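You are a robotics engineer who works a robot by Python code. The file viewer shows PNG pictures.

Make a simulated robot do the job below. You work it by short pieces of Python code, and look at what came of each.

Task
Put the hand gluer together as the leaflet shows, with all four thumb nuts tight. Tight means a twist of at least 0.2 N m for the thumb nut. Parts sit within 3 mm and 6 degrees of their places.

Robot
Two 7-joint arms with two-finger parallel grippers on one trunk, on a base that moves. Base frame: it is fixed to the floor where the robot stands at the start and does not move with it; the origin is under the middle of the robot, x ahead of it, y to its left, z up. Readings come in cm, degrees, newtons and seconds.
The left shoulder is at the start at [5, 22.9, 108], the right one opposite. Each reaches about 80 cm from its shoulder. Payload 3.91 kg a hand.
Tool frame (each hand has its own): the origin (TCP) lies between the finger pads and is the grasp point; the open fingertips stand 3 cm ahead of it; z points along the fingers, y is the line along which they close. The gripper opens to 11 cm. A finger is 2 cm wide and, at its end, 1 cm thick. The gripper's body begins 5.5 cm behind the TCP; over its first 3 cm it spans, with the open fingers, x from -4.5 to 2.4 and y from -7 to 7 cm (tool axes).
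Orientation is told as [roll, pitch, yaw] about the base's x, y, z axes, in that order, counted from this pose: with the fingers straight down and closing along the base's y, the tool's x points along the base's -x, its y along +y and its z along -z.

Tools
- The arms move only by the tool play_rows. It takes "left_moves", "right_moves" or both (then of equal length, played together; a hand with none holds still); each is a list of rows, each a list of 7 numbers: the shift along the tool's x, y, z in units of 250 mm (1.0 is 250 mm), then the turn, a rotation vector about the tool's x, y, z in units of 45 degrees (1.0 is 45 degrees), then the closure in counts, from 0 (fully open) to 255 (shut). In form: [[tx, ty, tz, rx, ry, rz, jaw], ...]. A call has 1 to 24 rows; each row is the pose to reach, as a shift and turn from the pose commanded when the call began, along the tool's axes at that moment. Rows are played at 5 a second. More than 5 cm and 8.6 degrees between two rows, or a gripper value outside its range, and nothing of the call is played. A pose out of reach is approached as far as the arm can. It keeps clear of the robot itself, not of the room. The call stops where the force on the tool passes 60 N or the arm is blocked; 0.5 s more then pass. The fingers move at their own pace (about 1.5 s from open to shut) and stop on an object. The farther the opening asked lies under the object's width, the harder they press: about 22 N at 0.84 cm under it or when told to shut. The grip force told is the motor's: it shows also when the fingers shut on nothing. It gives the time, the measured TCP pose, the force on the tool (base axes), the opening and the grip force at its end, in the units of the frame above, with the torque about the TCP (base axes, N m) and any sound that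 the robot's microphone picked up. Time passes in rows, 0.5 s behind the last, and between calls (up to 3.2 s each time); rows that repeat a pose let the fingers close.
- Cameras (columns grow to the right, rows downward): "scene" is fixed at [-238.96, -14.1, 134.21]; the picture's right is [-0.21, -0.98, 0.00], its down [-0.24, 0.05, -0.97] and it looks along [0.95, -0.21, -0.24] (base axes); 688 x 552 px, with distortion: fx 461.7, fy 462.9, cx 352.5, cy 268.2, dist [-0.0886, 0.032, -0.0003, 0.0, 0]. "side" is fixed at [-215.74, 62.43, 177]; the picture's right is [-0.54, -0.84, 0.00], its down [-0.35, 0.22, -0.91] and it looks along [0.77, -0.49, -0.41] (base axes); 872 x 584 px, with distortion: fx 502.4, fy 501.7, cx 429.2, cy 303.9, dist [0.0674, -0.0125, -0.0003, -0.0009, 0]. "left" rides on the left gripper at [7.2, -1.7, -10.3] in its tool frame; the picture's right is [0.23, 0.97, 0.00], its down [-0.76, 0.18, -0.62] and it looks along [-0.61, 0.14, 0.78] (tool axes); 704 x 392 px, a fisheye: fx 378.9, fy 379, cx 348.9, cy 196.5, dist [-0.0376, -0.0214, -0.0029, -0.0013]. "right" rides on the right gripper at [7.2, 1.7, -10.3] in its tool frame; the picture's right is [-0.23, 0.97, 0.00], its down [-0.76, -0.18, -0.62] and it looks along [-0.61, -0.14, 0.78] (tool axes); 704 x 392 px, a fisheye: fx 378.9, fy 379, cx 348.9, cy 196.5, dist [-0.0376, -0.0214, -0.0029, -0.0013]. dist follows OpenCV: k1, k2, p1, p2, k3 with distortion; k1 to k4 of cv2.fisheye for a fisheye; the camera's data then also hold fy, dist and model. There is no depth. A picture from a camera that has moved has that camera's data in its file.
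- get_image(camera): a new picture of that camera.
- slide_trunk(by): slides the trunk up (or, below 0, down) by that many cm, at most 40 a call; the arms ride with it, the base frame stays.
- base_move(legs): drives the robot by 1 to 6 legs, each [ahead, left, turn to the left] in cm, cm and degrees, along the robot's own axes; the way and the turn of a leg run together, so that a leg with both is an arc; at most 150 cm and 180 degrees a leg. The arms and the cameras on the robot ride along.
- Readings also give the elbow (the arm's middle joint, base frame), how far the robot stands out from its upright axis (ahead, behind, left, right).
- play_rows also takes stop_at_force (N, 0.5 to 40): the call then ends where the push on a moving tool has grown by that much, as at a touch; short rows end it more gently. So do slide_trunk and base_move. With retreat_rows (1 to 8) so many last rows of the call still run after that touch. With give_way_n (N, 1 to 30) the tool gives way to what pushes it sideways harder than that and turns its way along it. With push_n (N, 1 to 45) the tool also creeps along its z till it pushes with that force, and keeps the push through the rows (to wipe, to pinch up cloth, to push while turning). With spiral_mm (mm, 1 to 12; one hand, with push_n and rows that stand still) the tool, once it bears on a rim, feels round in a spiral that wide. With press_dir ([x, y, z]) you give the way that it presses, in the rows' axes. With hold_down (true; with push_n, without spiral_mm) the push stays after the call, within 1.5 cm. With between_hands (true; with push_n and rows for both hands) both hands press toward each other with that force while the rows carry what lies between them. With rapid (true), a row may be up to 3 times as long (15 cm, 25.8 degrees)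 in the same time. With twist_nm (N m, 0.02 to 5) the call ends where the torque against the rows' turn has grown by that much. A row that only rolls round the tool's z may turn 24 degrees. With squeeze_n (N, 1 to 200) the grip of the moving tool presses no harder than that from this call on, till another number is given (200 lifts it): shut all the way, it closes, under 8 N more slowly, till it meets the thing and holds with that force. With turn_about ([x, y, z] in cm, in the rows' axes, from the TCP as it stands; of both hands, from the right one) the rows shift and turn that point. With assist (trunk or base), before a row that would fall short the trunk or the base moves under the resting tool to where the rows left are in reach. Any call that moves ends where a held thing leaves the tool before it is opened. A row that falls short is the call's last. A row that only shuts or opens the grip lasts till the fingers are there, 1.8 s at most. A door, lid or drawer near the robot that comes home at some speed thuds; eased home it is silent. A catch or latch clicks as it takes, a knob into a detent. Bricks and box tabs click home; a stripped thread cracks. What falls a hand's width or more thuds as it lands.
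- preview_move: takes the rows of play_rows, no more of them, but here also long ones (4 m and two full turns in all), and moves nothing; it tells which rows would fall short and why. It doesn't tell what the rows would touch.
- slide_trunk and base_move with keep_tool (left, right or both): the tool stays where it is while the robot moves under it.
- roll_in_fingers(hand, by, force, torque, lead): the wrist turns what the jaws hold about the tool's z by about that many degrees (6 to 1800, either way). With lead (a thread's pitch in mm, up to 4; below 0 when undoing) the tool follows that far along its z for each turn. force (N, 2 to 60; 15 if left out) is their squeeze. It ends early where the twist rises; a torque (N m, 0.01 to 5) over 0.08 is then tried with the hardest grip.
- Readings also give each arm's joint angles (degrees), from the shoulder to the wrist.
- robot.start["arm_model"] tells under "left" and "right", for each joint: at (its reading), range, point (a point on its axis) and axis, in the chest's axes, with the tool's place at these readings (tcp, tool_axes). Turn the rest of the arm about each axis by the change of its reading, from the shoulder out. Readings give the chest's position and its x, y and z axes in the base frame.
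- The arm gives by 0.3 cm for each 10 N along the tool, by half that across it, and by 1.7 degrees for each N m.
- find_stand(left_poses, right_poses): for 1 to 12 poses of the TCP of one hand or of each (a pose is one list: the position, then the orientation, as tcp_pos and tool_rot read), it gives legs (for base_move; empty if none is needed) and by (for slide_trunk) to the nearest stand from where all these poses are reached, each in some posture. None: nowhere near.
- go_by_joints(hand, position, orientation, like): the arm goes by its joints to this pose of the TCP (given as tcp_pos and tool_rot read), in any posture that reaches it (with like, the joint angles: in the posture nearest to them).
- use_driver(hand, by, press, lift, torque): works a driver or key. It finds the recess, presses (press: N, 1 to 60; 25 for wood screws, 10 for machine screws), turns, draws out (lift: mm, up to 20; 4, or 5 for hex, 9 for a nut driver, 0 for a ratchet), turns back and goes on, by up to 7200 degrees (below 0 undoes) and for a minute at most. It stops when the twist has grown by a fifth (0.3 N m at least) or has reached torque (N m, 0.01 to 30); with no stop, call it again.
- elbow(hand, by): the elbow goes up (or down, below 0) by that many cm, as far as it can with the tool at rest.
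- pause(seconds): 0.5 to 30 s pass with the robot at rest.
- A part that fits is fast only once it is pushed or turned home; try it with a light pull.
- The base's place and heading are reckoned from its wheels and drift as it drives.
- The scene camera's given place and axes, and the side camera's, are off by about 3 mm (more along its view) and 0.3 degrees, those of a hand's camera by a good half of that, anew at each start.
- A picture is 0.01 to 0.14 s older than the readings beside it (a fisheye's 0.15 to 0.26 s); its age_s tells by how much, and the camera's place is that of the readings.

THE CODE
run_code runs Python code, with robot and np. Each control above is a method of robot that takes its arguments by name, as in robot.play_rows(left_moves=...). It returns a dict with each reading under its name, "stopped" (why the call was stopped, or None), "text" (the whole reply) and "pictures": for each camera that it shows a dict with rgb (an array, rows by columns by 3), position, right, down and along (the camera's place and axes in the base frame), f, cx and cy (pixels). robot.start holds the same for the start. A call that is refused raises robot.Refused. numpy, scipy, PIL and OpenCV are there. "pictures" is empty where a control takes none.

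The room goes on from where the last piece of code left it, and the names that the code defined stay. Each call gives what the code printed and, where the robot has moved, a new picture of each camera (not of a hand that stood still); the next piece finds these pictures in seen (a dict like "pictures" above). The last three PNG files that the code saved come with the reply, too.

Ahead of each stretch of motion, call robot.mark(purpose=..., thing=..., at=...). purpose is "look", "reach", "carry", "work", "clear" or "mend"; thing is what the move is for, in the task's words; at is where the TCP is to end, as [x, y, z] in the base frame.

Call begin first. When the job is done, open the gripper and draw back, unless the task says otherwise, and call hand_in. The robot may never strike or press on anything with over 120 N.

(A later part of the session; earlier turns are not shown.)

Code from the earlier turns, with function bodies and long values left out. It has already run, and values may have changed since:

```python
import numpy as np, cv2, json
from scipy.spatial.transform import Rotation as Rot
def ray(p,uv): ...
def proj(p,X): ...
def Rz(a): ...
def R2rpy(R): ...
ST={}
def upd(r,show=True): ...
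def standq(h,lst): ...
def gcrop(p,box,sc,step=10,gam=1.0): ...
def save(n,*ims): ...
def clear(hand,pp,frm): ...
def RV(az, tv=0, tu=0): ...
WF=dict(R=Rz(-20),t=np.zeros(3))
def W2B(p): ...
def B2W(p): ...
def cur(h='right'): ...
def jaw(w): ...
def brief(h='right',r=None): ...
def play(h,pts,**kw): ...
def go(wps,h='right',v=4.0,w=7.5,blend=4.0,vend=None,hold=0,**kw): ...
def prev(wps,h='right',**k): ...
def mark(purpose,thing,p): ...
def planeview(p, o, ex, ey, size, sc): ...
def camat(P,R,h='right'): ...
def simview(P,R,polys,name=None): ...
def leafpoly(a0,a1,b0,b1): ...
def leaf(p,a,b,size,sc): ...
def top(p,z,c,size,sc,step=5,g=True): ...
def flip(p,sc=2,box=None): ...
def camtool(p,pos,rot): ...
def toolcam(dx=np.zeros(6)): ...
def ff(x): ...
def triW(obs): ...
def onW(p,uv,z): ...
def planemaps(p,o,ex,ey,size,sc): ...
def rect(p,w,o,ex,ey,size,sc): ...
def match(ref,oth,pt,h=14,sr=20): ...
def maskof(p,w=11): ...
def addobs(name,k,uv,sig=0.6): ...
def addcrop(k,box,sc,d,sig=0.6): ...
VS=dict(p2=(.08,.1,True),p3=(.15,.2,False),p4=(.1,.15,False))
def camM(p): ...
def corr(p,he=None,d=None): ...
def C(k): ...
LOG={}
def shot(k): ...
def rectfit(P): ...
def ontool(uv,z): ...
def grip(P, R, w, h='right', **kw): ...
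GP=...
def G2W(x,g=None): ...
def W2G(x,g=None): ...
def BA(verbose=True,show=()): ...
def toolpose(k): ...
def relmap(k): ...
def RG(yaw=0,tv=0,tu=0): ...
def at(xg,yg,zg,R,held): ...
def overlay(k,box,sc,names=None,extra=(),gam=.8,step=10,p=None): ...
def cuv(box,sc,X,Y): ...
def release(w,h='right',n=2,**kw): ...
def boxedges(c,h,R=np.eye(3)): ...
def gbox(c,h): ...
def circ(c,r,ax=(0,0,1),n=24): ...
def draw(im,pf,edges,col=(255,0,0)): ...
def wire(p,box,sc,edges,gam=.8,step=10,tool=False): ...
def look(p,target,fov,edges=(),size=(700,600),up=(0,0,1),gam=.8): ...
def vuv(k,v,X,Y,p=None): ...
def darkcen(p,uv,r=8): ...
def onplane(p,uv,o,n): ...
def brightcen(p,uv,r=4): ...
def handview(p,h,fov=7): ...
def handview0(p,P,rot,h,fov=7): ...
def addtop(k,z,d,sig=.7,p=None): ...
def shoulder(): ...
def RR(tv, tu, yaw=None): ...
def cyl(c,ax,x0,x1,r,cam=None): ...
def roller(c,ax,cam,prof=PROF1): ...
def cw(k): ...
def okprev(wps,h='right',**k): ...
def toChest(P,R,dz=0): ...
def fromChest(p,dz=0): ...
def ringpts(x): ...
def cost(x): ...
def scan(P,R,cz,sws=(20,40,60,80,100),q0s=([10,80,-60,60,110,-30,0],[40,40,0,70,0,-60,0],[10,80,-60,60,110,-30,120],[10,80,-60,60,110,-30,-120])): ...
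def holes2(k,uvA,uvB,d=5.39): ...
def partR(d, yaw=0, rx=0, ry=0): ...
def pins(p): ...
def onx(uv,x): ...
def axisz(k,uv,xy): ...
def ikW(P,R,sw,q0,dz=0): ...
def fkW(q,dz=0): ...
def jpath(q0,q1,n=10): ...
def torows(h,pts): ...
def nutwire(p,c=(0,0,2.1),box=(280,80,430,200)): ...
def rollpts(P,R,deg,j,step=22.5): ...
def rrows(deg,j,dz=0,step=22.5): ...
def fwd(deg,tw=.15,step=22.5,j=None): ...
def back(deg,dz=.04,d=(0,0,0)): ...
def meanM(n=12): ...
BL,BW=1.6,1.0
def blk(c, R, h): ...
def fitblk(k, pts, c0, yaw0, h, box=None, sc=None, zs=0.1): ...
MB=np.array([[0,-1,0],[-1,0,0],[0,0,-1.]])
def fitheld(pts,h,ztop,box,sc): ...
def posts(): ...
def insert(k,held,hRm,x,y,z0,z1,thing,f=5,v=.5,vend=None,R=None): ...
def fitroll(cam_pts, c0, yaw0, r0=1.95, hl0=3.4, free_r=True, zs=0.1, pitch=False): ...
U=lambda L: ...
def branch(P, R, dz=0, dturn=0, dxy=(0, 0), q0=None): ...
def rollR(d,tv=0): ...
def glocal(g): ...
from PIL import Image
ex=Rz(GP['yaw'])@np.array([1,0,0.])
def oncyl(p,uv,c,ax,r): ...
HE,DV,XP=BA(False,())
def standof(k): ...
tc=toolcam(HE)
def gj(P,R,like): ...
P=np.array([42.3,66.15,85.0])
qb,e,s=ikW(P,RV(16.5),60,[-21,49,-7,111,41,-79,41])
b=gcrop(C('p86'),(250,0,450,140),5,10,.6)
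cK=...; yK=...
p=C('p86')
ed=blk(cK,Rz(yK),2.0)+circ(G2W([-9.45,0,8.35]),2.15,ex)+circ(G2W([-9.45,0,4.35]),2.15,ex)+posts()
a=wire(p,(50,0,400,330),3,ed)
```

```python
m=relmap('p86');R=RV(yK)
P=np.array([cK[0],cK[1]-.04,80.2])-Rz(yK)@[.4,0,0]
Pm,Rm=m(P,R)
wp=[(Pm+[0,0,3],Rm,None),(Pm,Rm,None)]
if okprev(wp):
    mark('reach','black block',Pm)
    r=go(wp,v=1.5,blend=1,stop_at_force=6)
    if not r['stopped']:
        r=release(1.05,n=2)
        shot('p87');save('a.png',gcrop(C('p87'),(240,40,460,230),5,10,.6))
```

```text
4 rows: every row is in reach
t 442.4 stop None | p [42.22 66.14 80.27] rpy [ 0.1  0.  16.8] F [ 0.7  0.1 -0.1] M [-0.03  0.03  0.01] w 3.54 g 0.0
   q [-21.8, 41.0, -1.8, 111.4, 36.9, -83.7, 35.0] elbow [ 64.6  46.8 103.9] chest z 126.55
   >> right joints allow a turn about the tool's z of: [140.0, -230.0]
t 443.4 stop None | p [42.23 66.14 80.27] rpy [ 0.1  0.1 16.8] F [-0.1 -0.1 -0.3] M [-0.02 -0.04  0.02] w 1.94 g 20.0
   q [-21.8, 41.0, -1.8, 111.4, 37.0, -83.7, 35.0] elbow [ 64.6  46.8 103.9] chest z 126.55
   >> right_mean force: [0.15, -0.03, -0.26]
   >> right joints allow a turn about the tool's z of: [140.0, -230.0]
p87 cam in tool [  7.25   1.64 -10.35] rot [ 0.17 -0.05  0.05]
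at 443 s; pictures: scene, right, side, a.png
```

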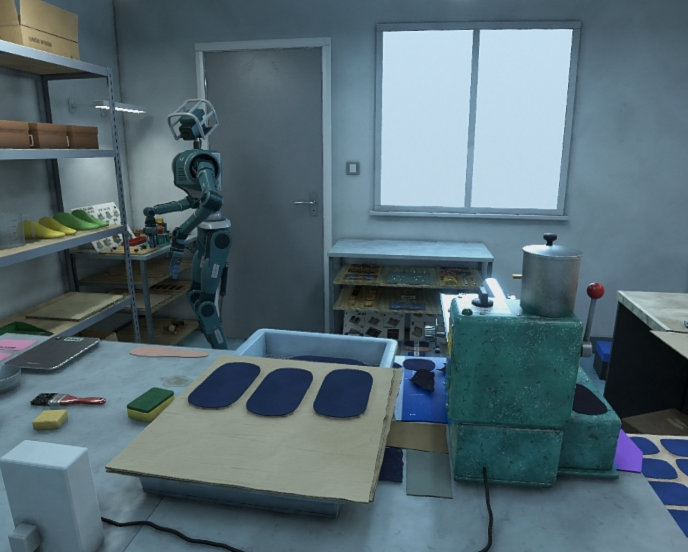

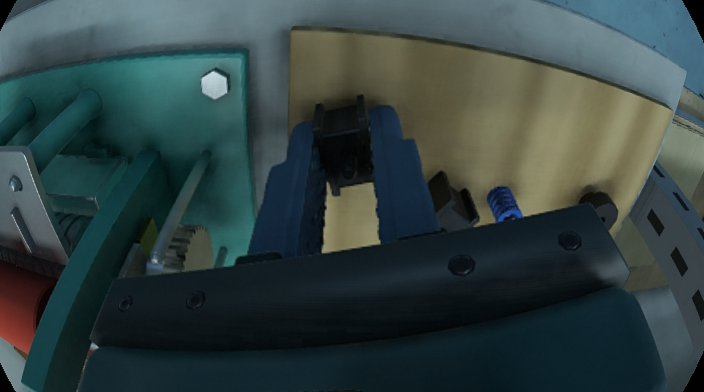

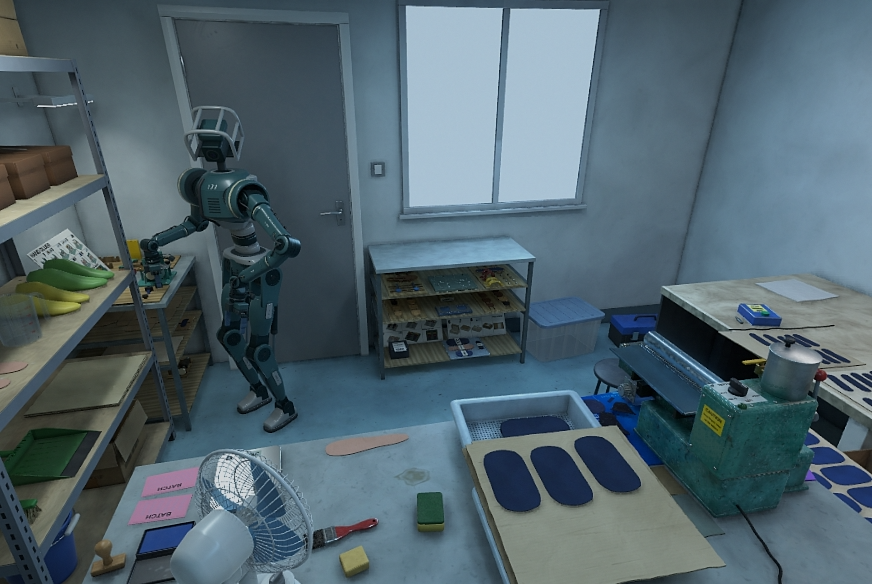

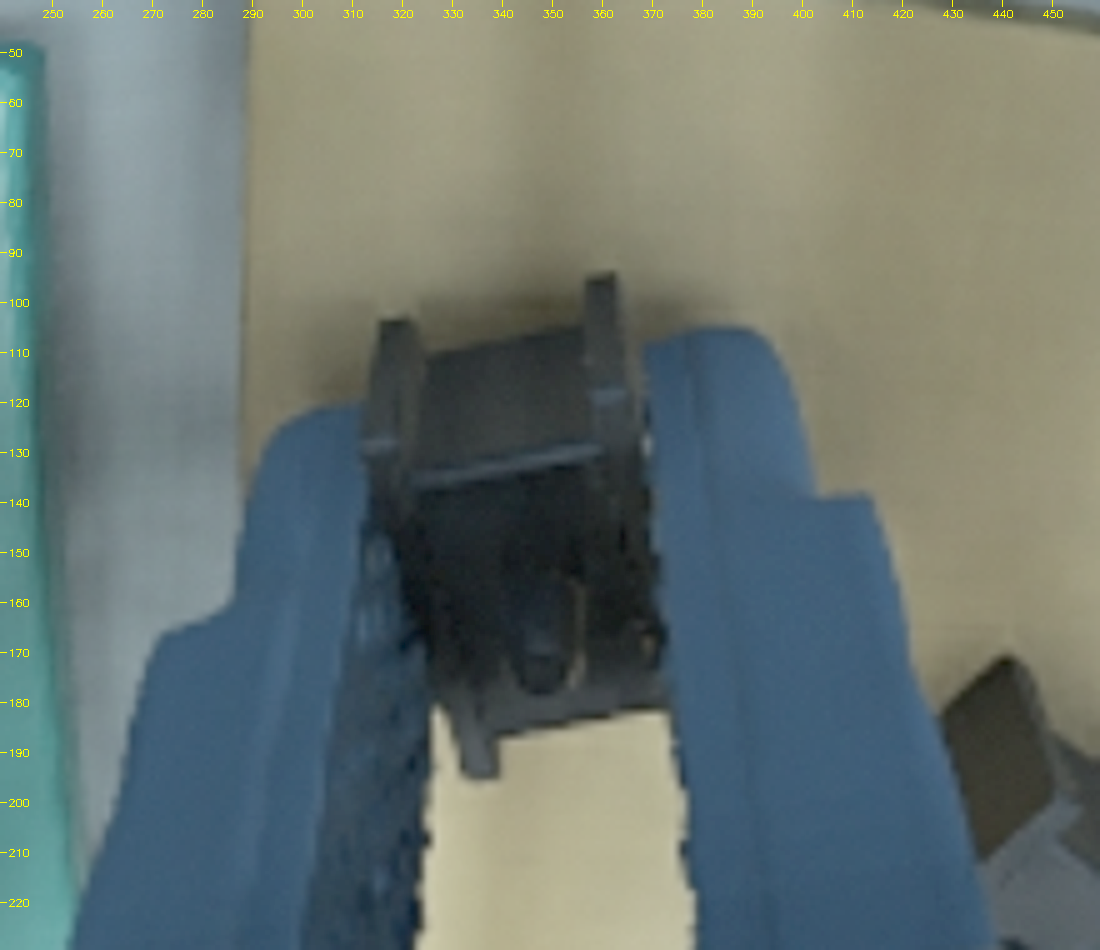

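```python
hc,hR=fitheld({(1,1,1):(464,780),(1,-1,1):(361,445),(-1,-1,1):(630,392),(1,-1,0):(380,320),(-1,-1,0):(617,272)},2.0,1.45,(240,40),5)
R=Rz(GP['yaw'])@hR.T
p0,R0_=cur()
H=at(5.74,0,15.15,R,hc);print(H)
wp=[(p0+[-.5,0,8],R0_,None),([43,67.5,95.6],R,None),([60,70,95.6],R,None),(H+[0,0,2],R,None),(H,R,None)]
wp=[(p0+[-.3,0,7],R0_,None),([43,68,96],R,None),(H+[0,0,2.6],R,None),(H,R,None)]
if okprev(wp,blend=3):
    mark('carry','black block',H)
    go(wp,blend=3,vend=1.2,hold=2)
    shot('p88');save('a.png',overlay('p88',(200,0,520,230),4.3))
```

```text
held [-0.31 -0.05  1.61 -0.08  0.85  0.23] res [ 0.6  0.2 -0.7 -0.2  0.3 -0.9 -0.5  0.8  0.7  0.2  0.7 -0.7 -0.2  0.8  0.5]
[63.04 69.88 93.6 ]
12 rows: every row is in reach
t 447.1 stop None | p [62.97 69.83 93.61] rpy [-0.1 -1.2 -0.9] F [ 0.2 -0.2 -0.4] M [-0.02 -0.01 -0.02] w 1.94 g 19.6
   q [-47.6, 41.5, 52.4, 112.4, 59.0, -94.9, 20.1] elbow [ 71.4  40.7 110.2] chest z 126.45
   >> right_mean force: [-0.21, 0.13, 0.06]
   >> right joints allow a turn about the tool's z of: [170.0, -200.0]
p88 cam in tool [  7.18   1.75 -10.38] rot [0.19 0.14 0.17]
at 447 s; pictures: scene, right, side, a.png
```

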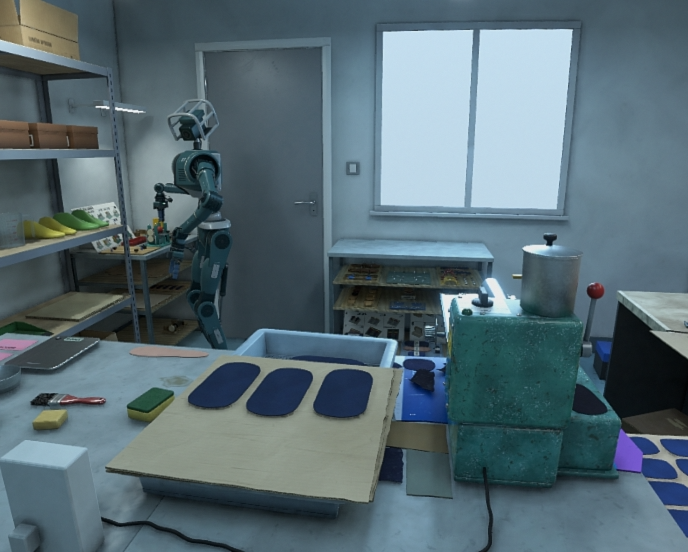

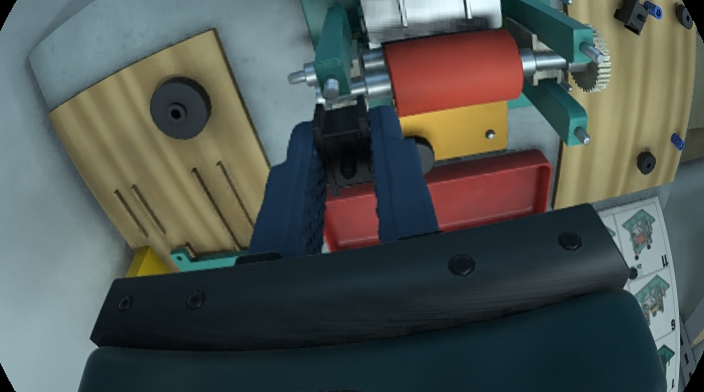

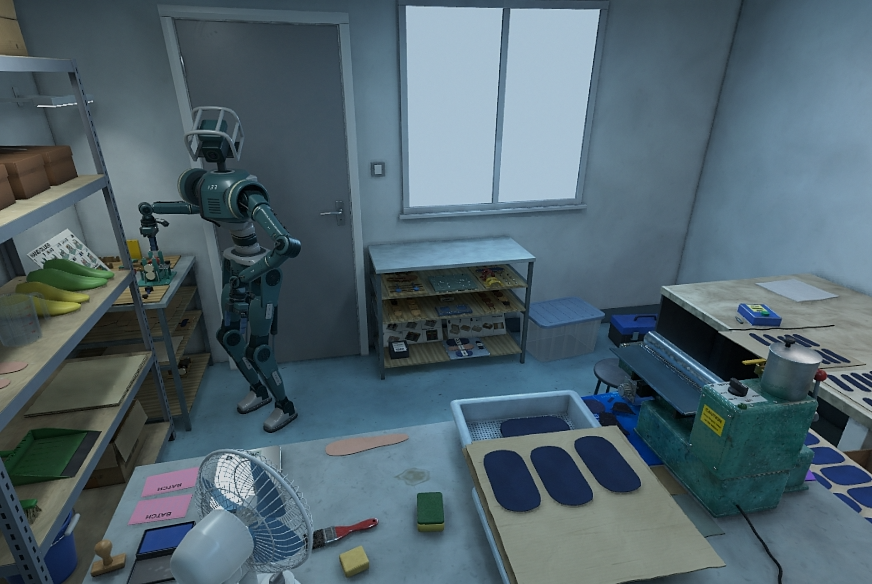

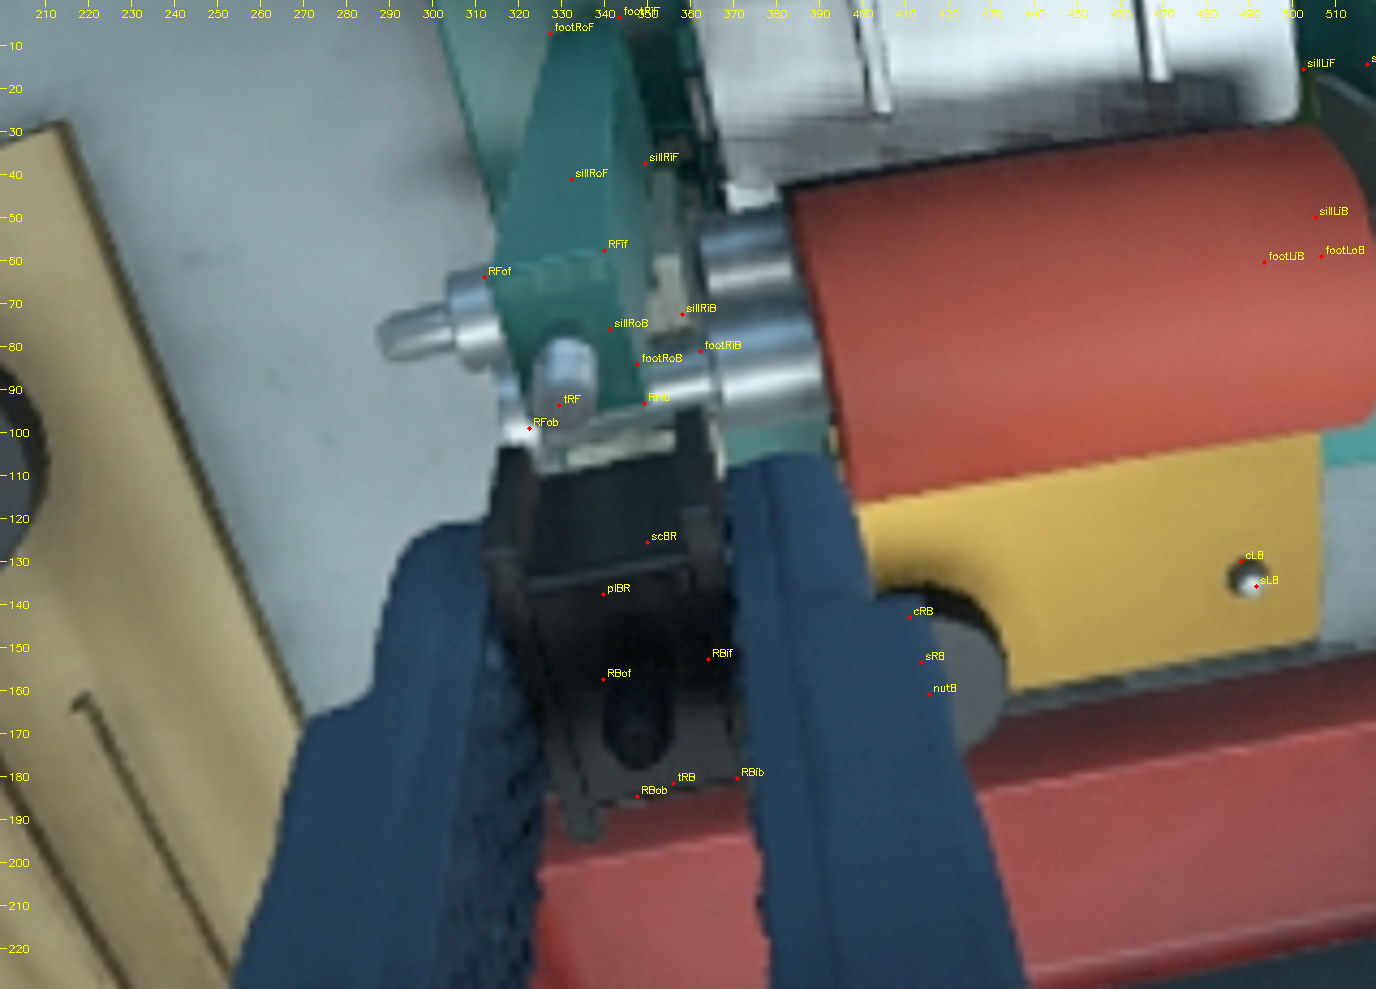

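```python
a=gcrop(C('p88'),(295,45,375,125),9,10,.7);b=overlay('p88',(540,20,630,160),6)
save('a.png',a,b)
```

```text
at 447 s; pictures: a.png
```

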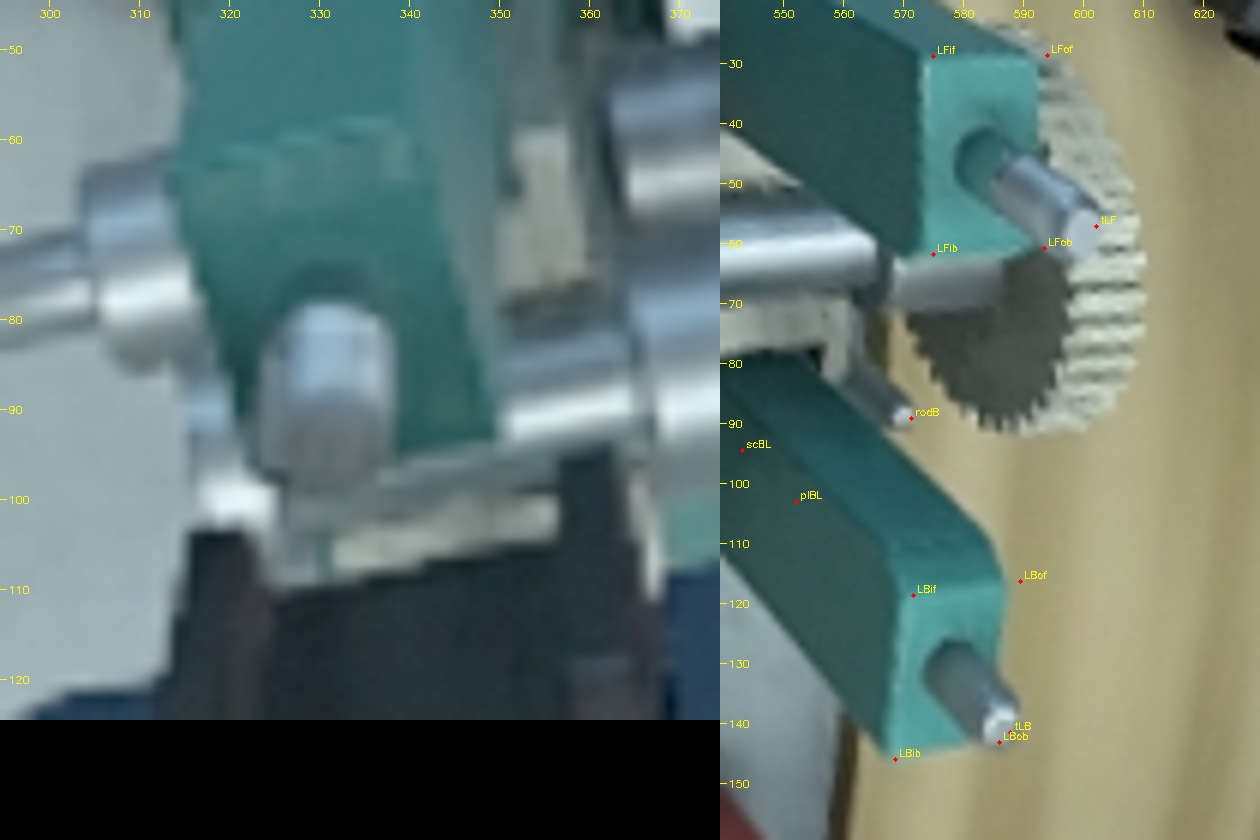

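```python
VS['p88']=(.25,.25,False)
addcrop('p88',(295,45),9,dict(RFof=(178,172),RFif=(413,122),RFib=(497,437),tRF=(326,445)))
addcrop('p88',(540,20),6,dict(LFif=(920-720,58),LFof=(1033-720,55),LFib=(921-720,257),tLF=(1081-720,233),LBif=(899-720,596),LBof=(1003-720,581),LBib=(886-720,760),tLB=(999-720,724),rodB=(903-720,417)))
addcrop('p88',(200,0),4.3,dict(sLB=(1252,586)))
HE,DV,XP=BA(False,());print(DV['p88'])
pt,Rt=toolpose('p88');print('block top centre in G',W2G(pt+Rt@hc),np.round(np.degrees(Rot.from_matrix(Rz(-GP['yaw'])@Rt@hR).as_rotvec()),1))
p=C('p88')
a=wire(p,(280,30,420,210),5.5,posts()+blk(pt+Rt@hc,Rt@hR,2.0));save('a.png',a)
```

```text
[-0.02 -0.09  0.21 -0.01 -0.    0.06]
block top centre in G [ 5.62 -0.13 15.3 ] [ 0.2 -0.2 -0. ]
at 447 s; pictures: a.png
```

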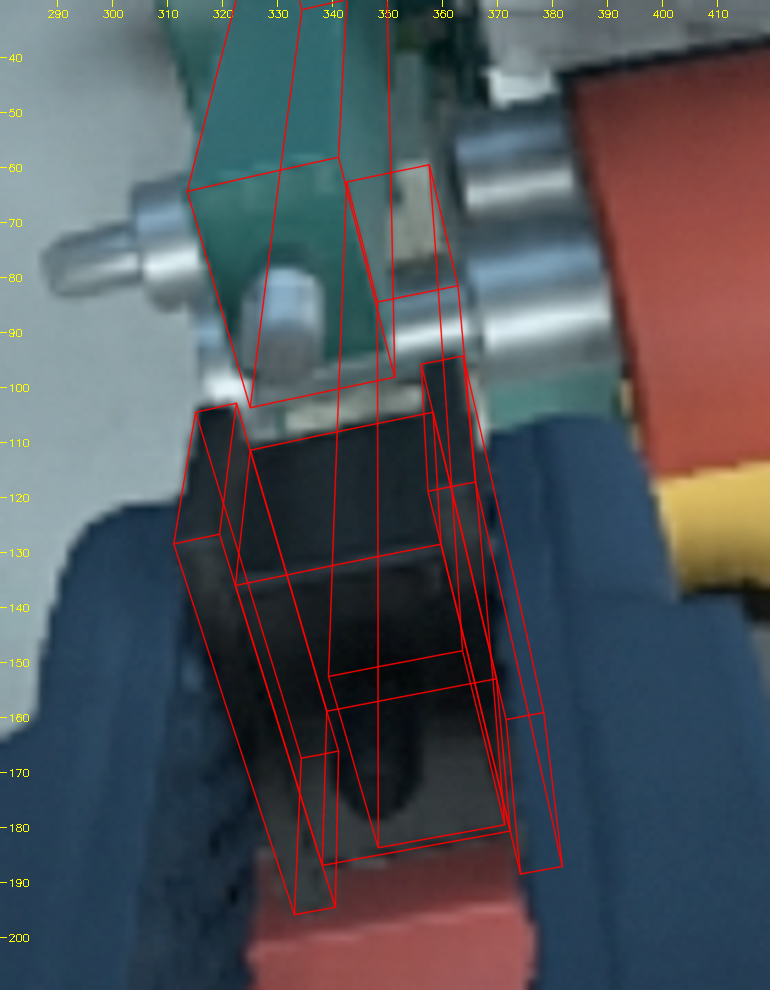

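```python
c=G2W([0,0,8.37])
for uv in ((366.5,88),(367.5,95),(316,97),(324.5,99)): print(uv,np.round(W2G(oncyl(p,uv,c,ex,.8)),2))
r=insert('p88',hc,hR,5.78,0,14.9,10.66,'black block',f=4,v=.5)
shot('p89');save('a.png',gcrop(C('p89'),(200,0,520,300),3.2,10,.6))
```

```text
(366.5, 88) [ 4.65 -0.18  9.15]
(367.5, 95) [4.68 0.23 9.13]
(316, 97) [ 7.3  -0.26  9.13]
(324.5, 99) [ 6.89 -0.06  9.17]
t 450.1 stop stopped in row 12 (right hand): the force on the tool changed by as much as was asked; the commanded pose now lies on the row's line, as far along as the tool got | p [63.07 70.08 89.23] rpy [ 0.4 -0.7 -1. ] F [-0.1  1.2  1.4] M [ 0.03  0.   -0.02] w 1.94 g 20.0
   q [-45.3, 40.5, 45.8, 106.9, 55.9, -88.9, 18.1] elbow [ 70.3  40.5 109.4] chest z 126.45
   >> right joints allow a turn about the tool's z of: [190.0, -200.0]
   >> stopped in row 12 (right hand): the force on the tool changed by as much as was asked; the commanded pose now lies on the row's line, as far along as the tool got
p89 cam in tool [  7.13   1.63 -10.44] rot [ 0.3  -0.   -0.09]
at 450 s; pictures: scene, right, side, a.png
```

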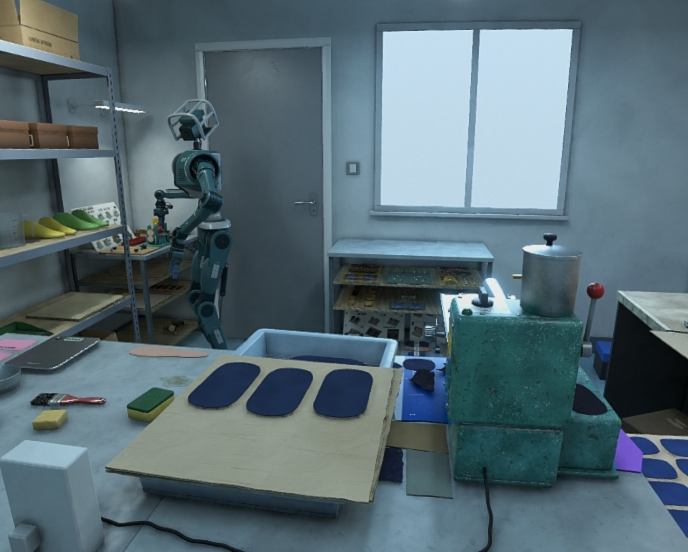

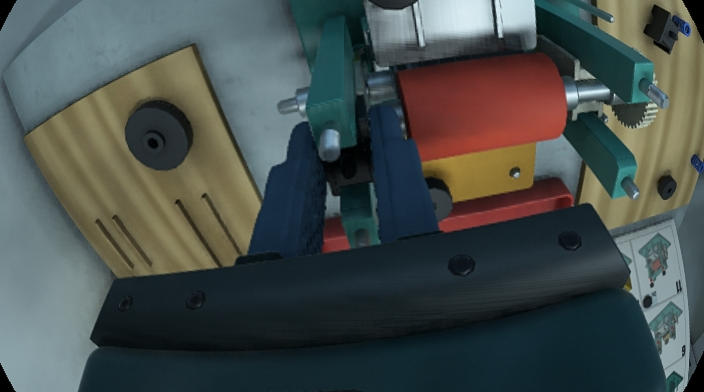

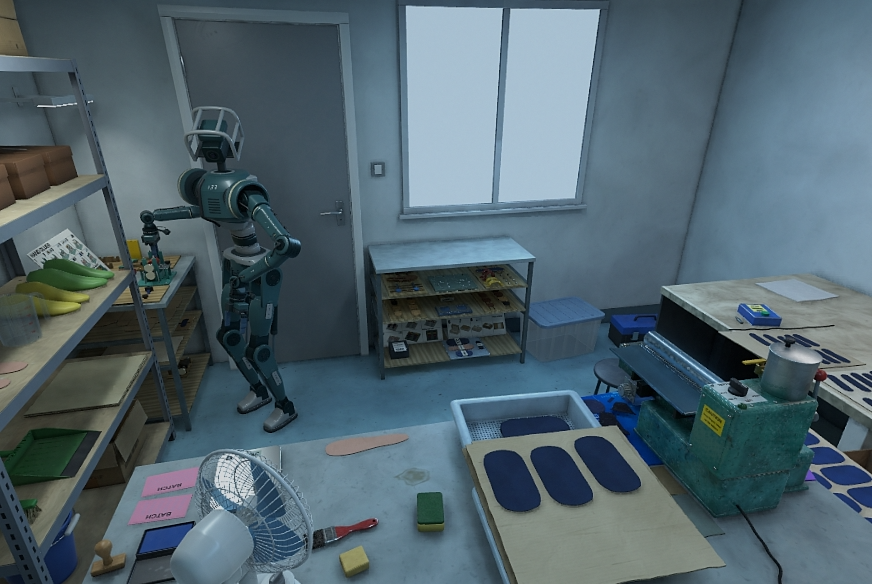

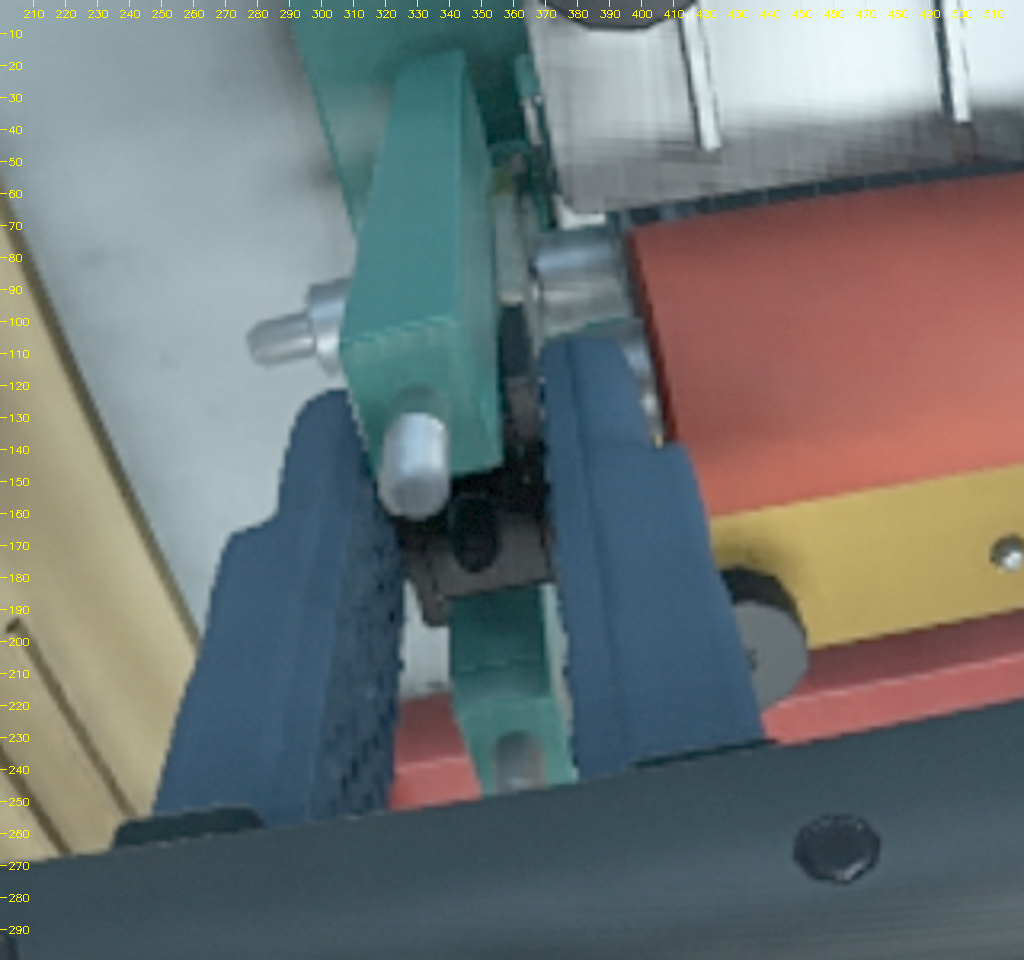

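```python
ims=[]
for k in LOG:
    p=C(k)
    for nm,P,yw in (('K1',np.array([42.55,66.2,77.8]),16.5),('K2',np.array([38,69.55,77.8]),-33)):
        if nm=='K1' and k in ('p87','p88','p89'): continue
        uv=proj(p,W2B(P));d=P-B2W(p['position']);D=np.linalg.norm(d)
        if not(10<uv[0]<694 and 5<uv[1]<230) or d@B2W(np.array(p['along']))<0: continue
        s=abs(d@(Rz(yw)@[1,0,0]))/D
        ims.append((s/D,k,nm,D,P))
ims.sort(key=lambda x:-x[0]);print([(round(a,3),k,n,round(D)) for a,k,n,D,P in ims[:12]])
o=[look(C(k),P,np.degrees(5.5/D),(),(340,340),gam=.5)[0] for a,k,n,D,P in ims[:8]]
Image.fromarray(np.vstack([np.hstack(o[:4]),np.hstack(o[4:8])])).save('a.png')
```

```text
[(np.float64(0.035), 'p50', 'K1', 19), (np.float64(0.033), 'p87', 'K2', 17), (np.float64(0.031), 'p49', 'K1', 22), (np.float64(0.031), 'p71', 'K2', 18), (np.float64(0.03), 'p34', 'K2', 27), (np.float64(0.028), 'p33', 'K2', 28), (np.float64(0.026), 'p10', 'K2', 23), (np.float64(0.025), 'p55', 'K1', 29), (np.float64(0.025), 'p15', 'K2', 30), (np.float64(0.025), 'p16', 'K2', 30), (np.float64(0.025), 'p64', 'K1', 31), (np.float64(0.025), 'p70', 'K2', 20)]
at 450 s; pictures: a.png
```

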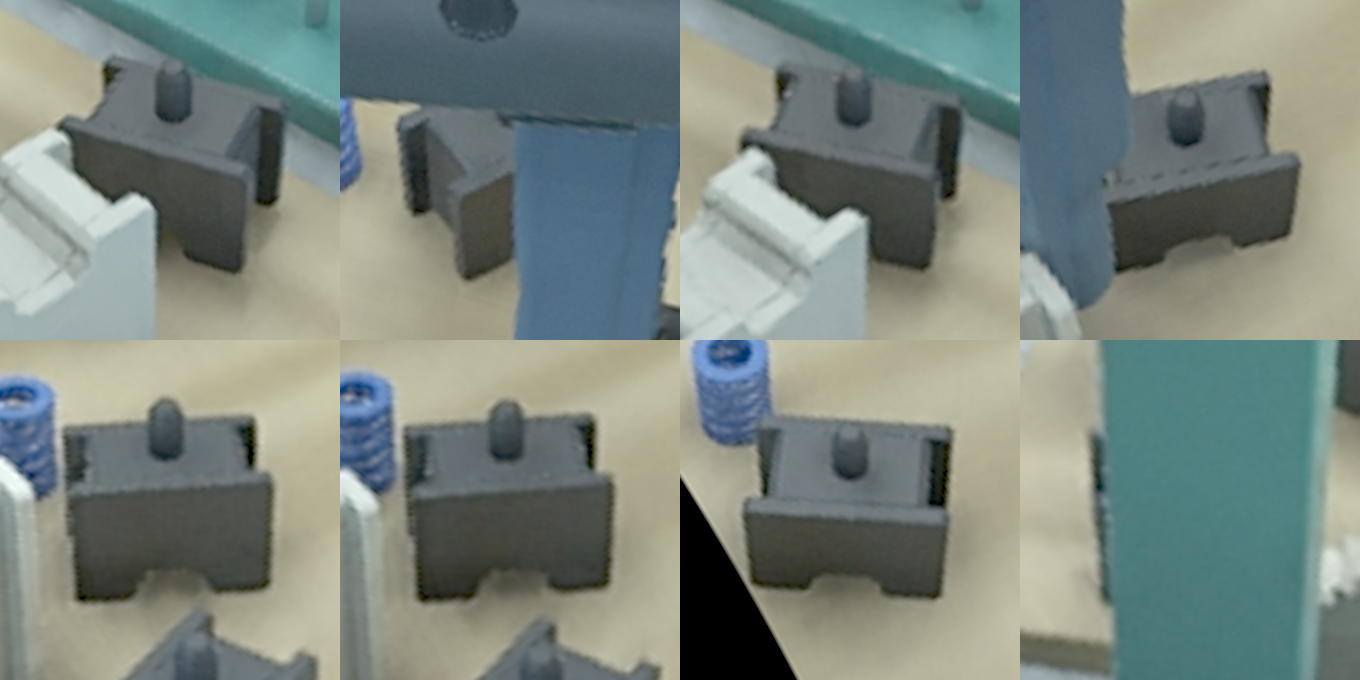

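```python
a=gcrop(C('p89'),(295,70,415,200),7,10,.55);b=overlay('p89',(600,40,690,220),5)
save('a.png',a,b)
```

```text
at 450 s; pictures: a.png
```

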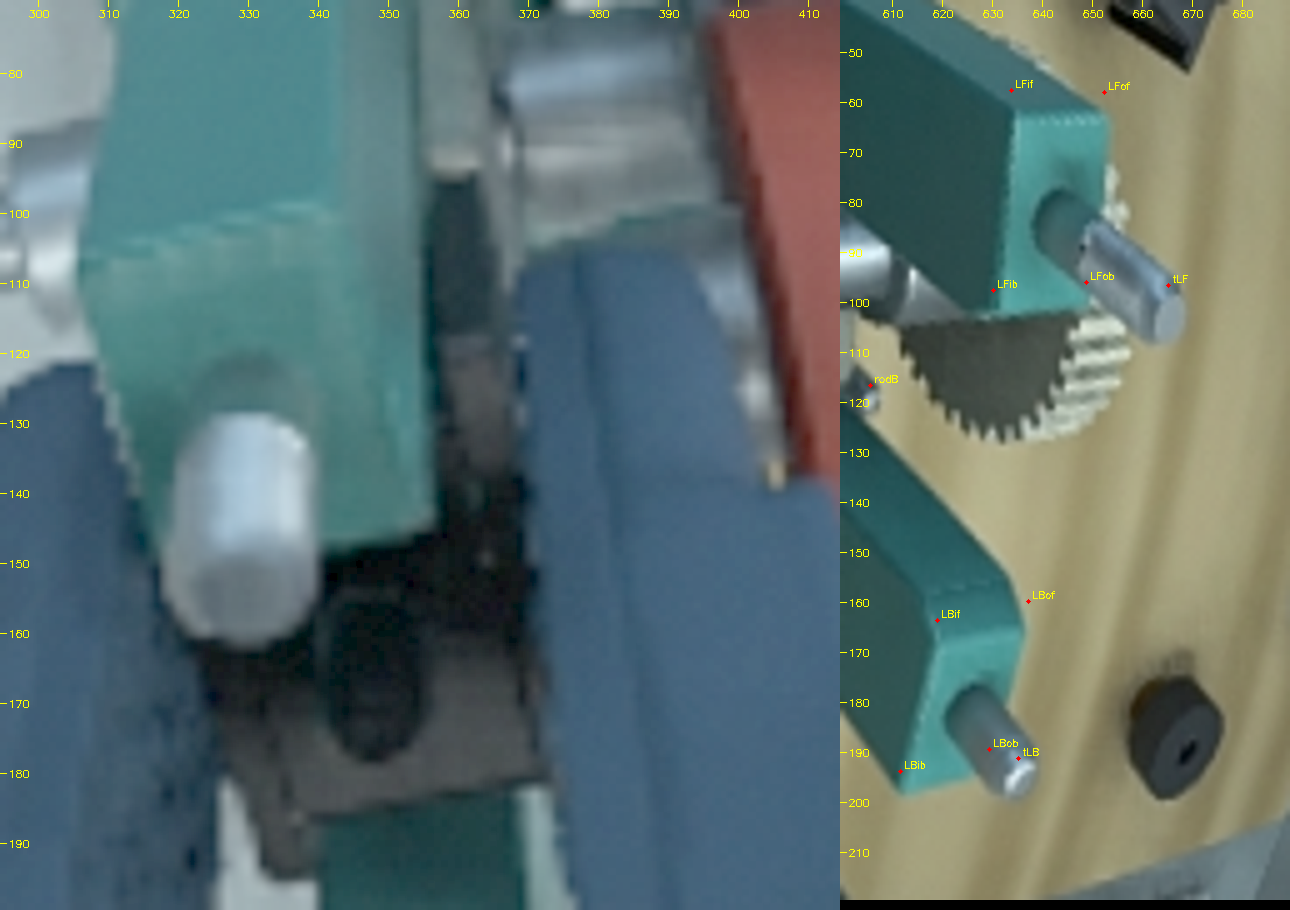

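```python
VS['p89']=(.25,.25,False)
addcrop('p89',(295,70),7,dict(RFof=(78,262),RFif=(340,205),RFib=(438,528),tRF=(243,598)))
addcrop('p89',(600,40),5,dict(LFif=(1016-840,114),LFof=(1106-840,116),LFib=(998-840,318),tLF=(1168-840,316),LBif=(935-840,641),LBof=(1026-840,623),LBib=(902-840,795),tLB=(1019-840,779)))
addcrop('p89',(200,0),3.2,dict(sLB=(1008,558)))
HE,DV,XP=BA(False,());print(DV['p89'])
pt,Rt=toolpose('p89');print('block top centre in G',W2G(pt+Rt@hc),np.round(np.degrees(Rot.from_matrix(Rz(-GP['yaw'])@Rt@hR).as_rotvec()),1))
p=C('p89')
a=wire(p,(295,70,415,200),7,posts()+blk(pt+Rt@hc,Rt@hR,2.0)+cyl(G2W([0,0,8.37]),ex,3.3,4.66,.8,B2W(p['position'])),gam=.55);save('a.png',a)
```

```text
[-0.02 -0.2  -0.1   0.13  0.19  0.03]
block top centre in G [ 5.8   0.1  10.69] [-0.1  0.4  0.1]
at 450 s; pictures: a.png
```

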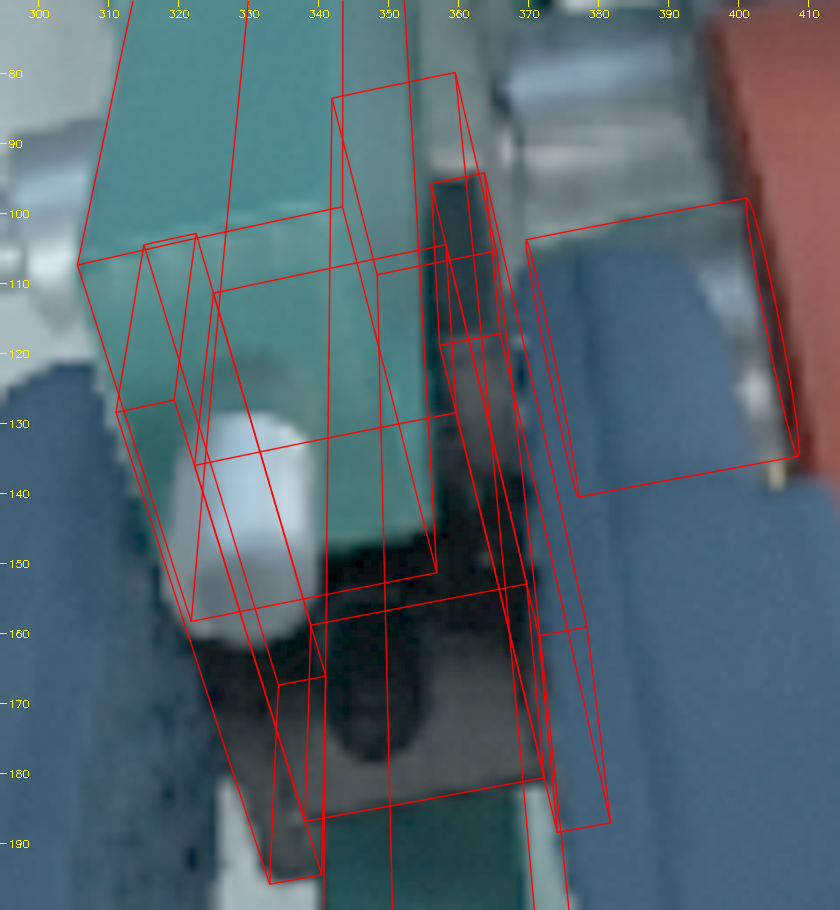

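```python
p0,R0_=cur()
mark('clear','black block',p0+[0,0,7])
release(2.55)
shot('p90')
save('a.png',gcrop(C('p89'),(305,80,395,205),7,10,.5),gcrop(C('p90'),(305,80,395,205),7,10,.5))
```

```text
t 450.9 stop None | p [63.07 70.07 89.24] rpy [ 0.4 -0.7 -1. ] F [ 0.3 -0.2 -0.3] M [ 0.02  0.01 -0.02] w 2.55 g 0.0
   q [-45.3, 40.5, 45.8, 107.0, 55.9, -89.0, 18.1] elbow [ 70.3  40.5 109.4] chest z 126.45
   >> right_mean force: [-0.06, -0.07, 0.54]
   >> right joints allow a turn about the tool's z of: [190.0, -200.0]
p90 cam in tool [  7.13   1.64 -10.44] rot [ 0.32  0.01 -0.08]
at 451 s; pictures: scene, right, side, a.png
```

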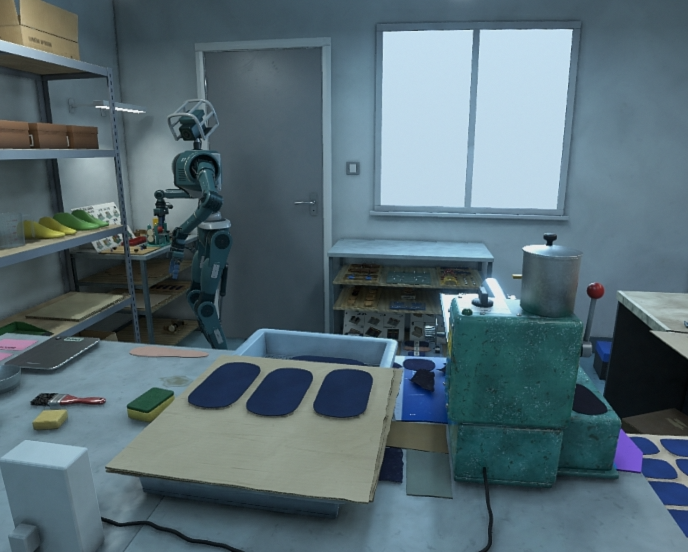

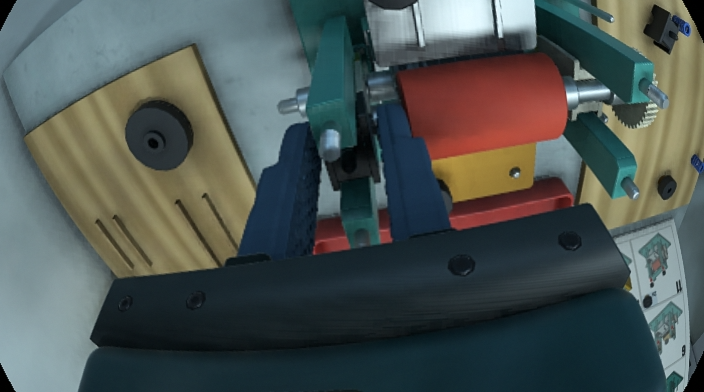

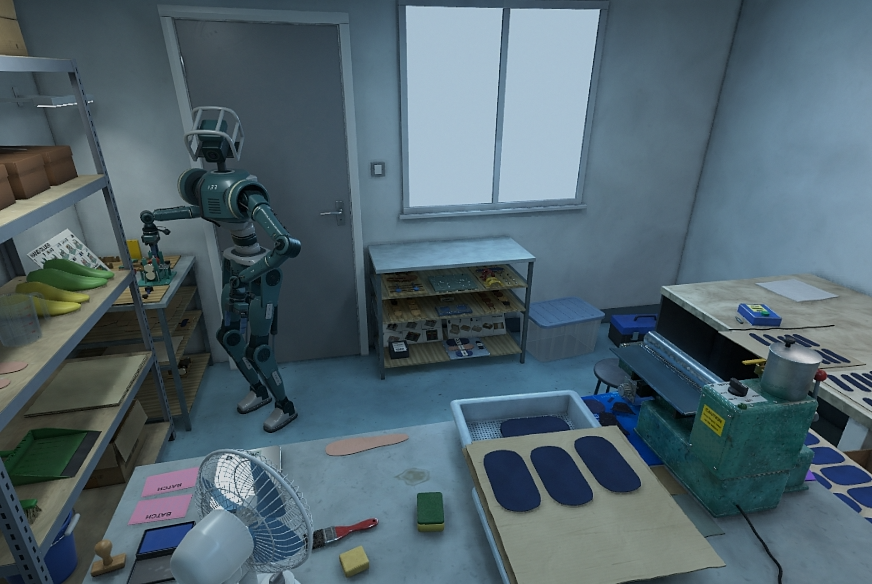

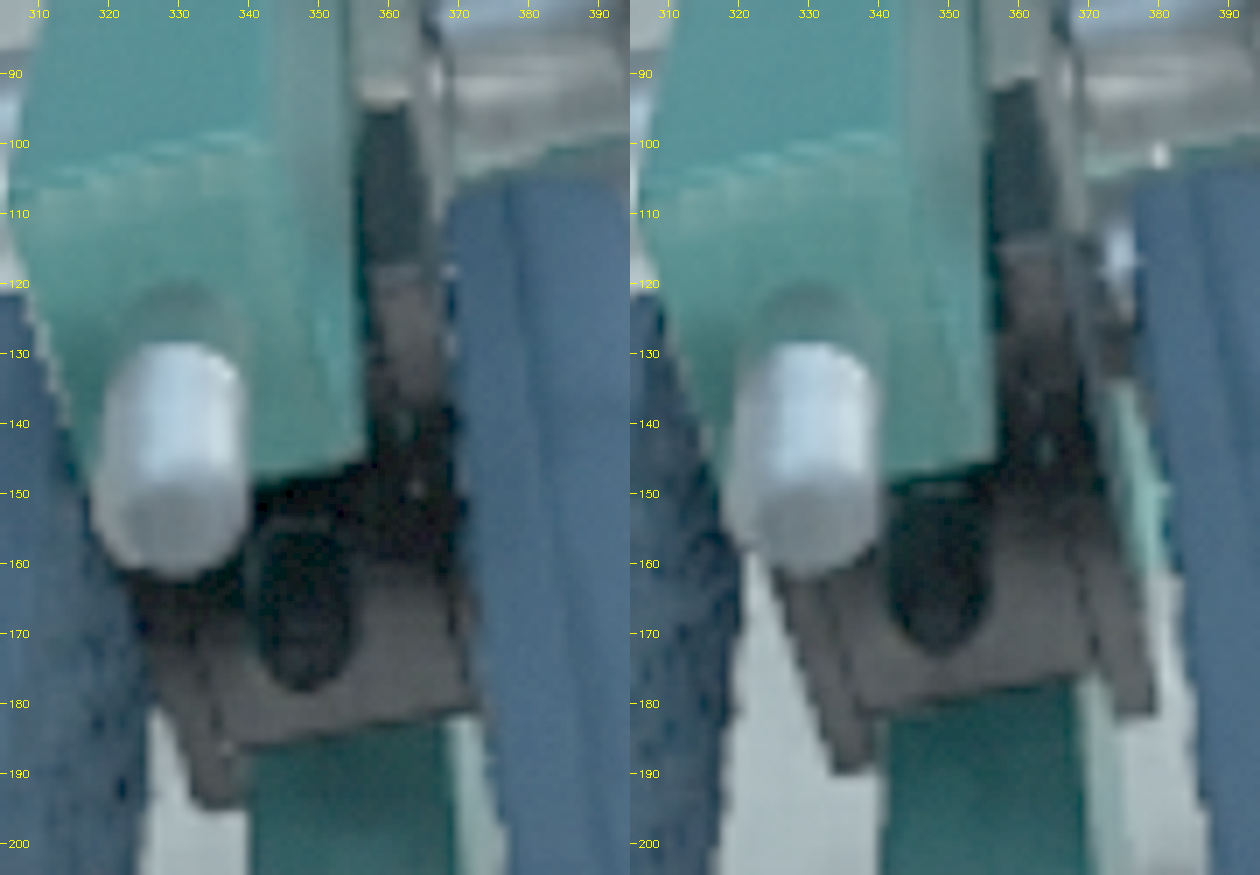

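```python
p0,R0_=cur()
wp=[(p0+[0,0,6.8],R0_,None),([43,69.5,96],RV(-25),jaw(3.0)),([38,69.55,91],RV(-33),None),([38,69.55,85],RV(-33),None)]
if okprev(wp,blend=2.5):
    mark('reach','black block',[38,69.55,80.3])
    go(wp,blend=2.5,hold=2)
    shot('p91');save('a.png',gcrop(C('p91'),(280,20,480,160),5,10,.6))
```

```text
12 rows: every row is in reach
t 453.7 stop None | p [38.22 69.49 84.79] rpy [  0.    0.1 -32.8] F [ 0.4  0.1 -0.3] M [-0.01  0.02 -0.01] w 3.04 g 0.1
   q [-7.2, 49.3, -11.7, 111.8, 45.3, -89.1, 93.2] elbow [ 63.4  53.5 105.7] chest z 126.28
   >> right_mean force: [-0.35, 0.42, -0.16]
   >> right joints allow a turn about the tool's z of: [130.0, -280.0]
p91 cam in tool [  7.1    1.81 -10.34] rot [0.11 0.   0.1 ]
at 454 s; pictures: scene, right, side, a.png
```

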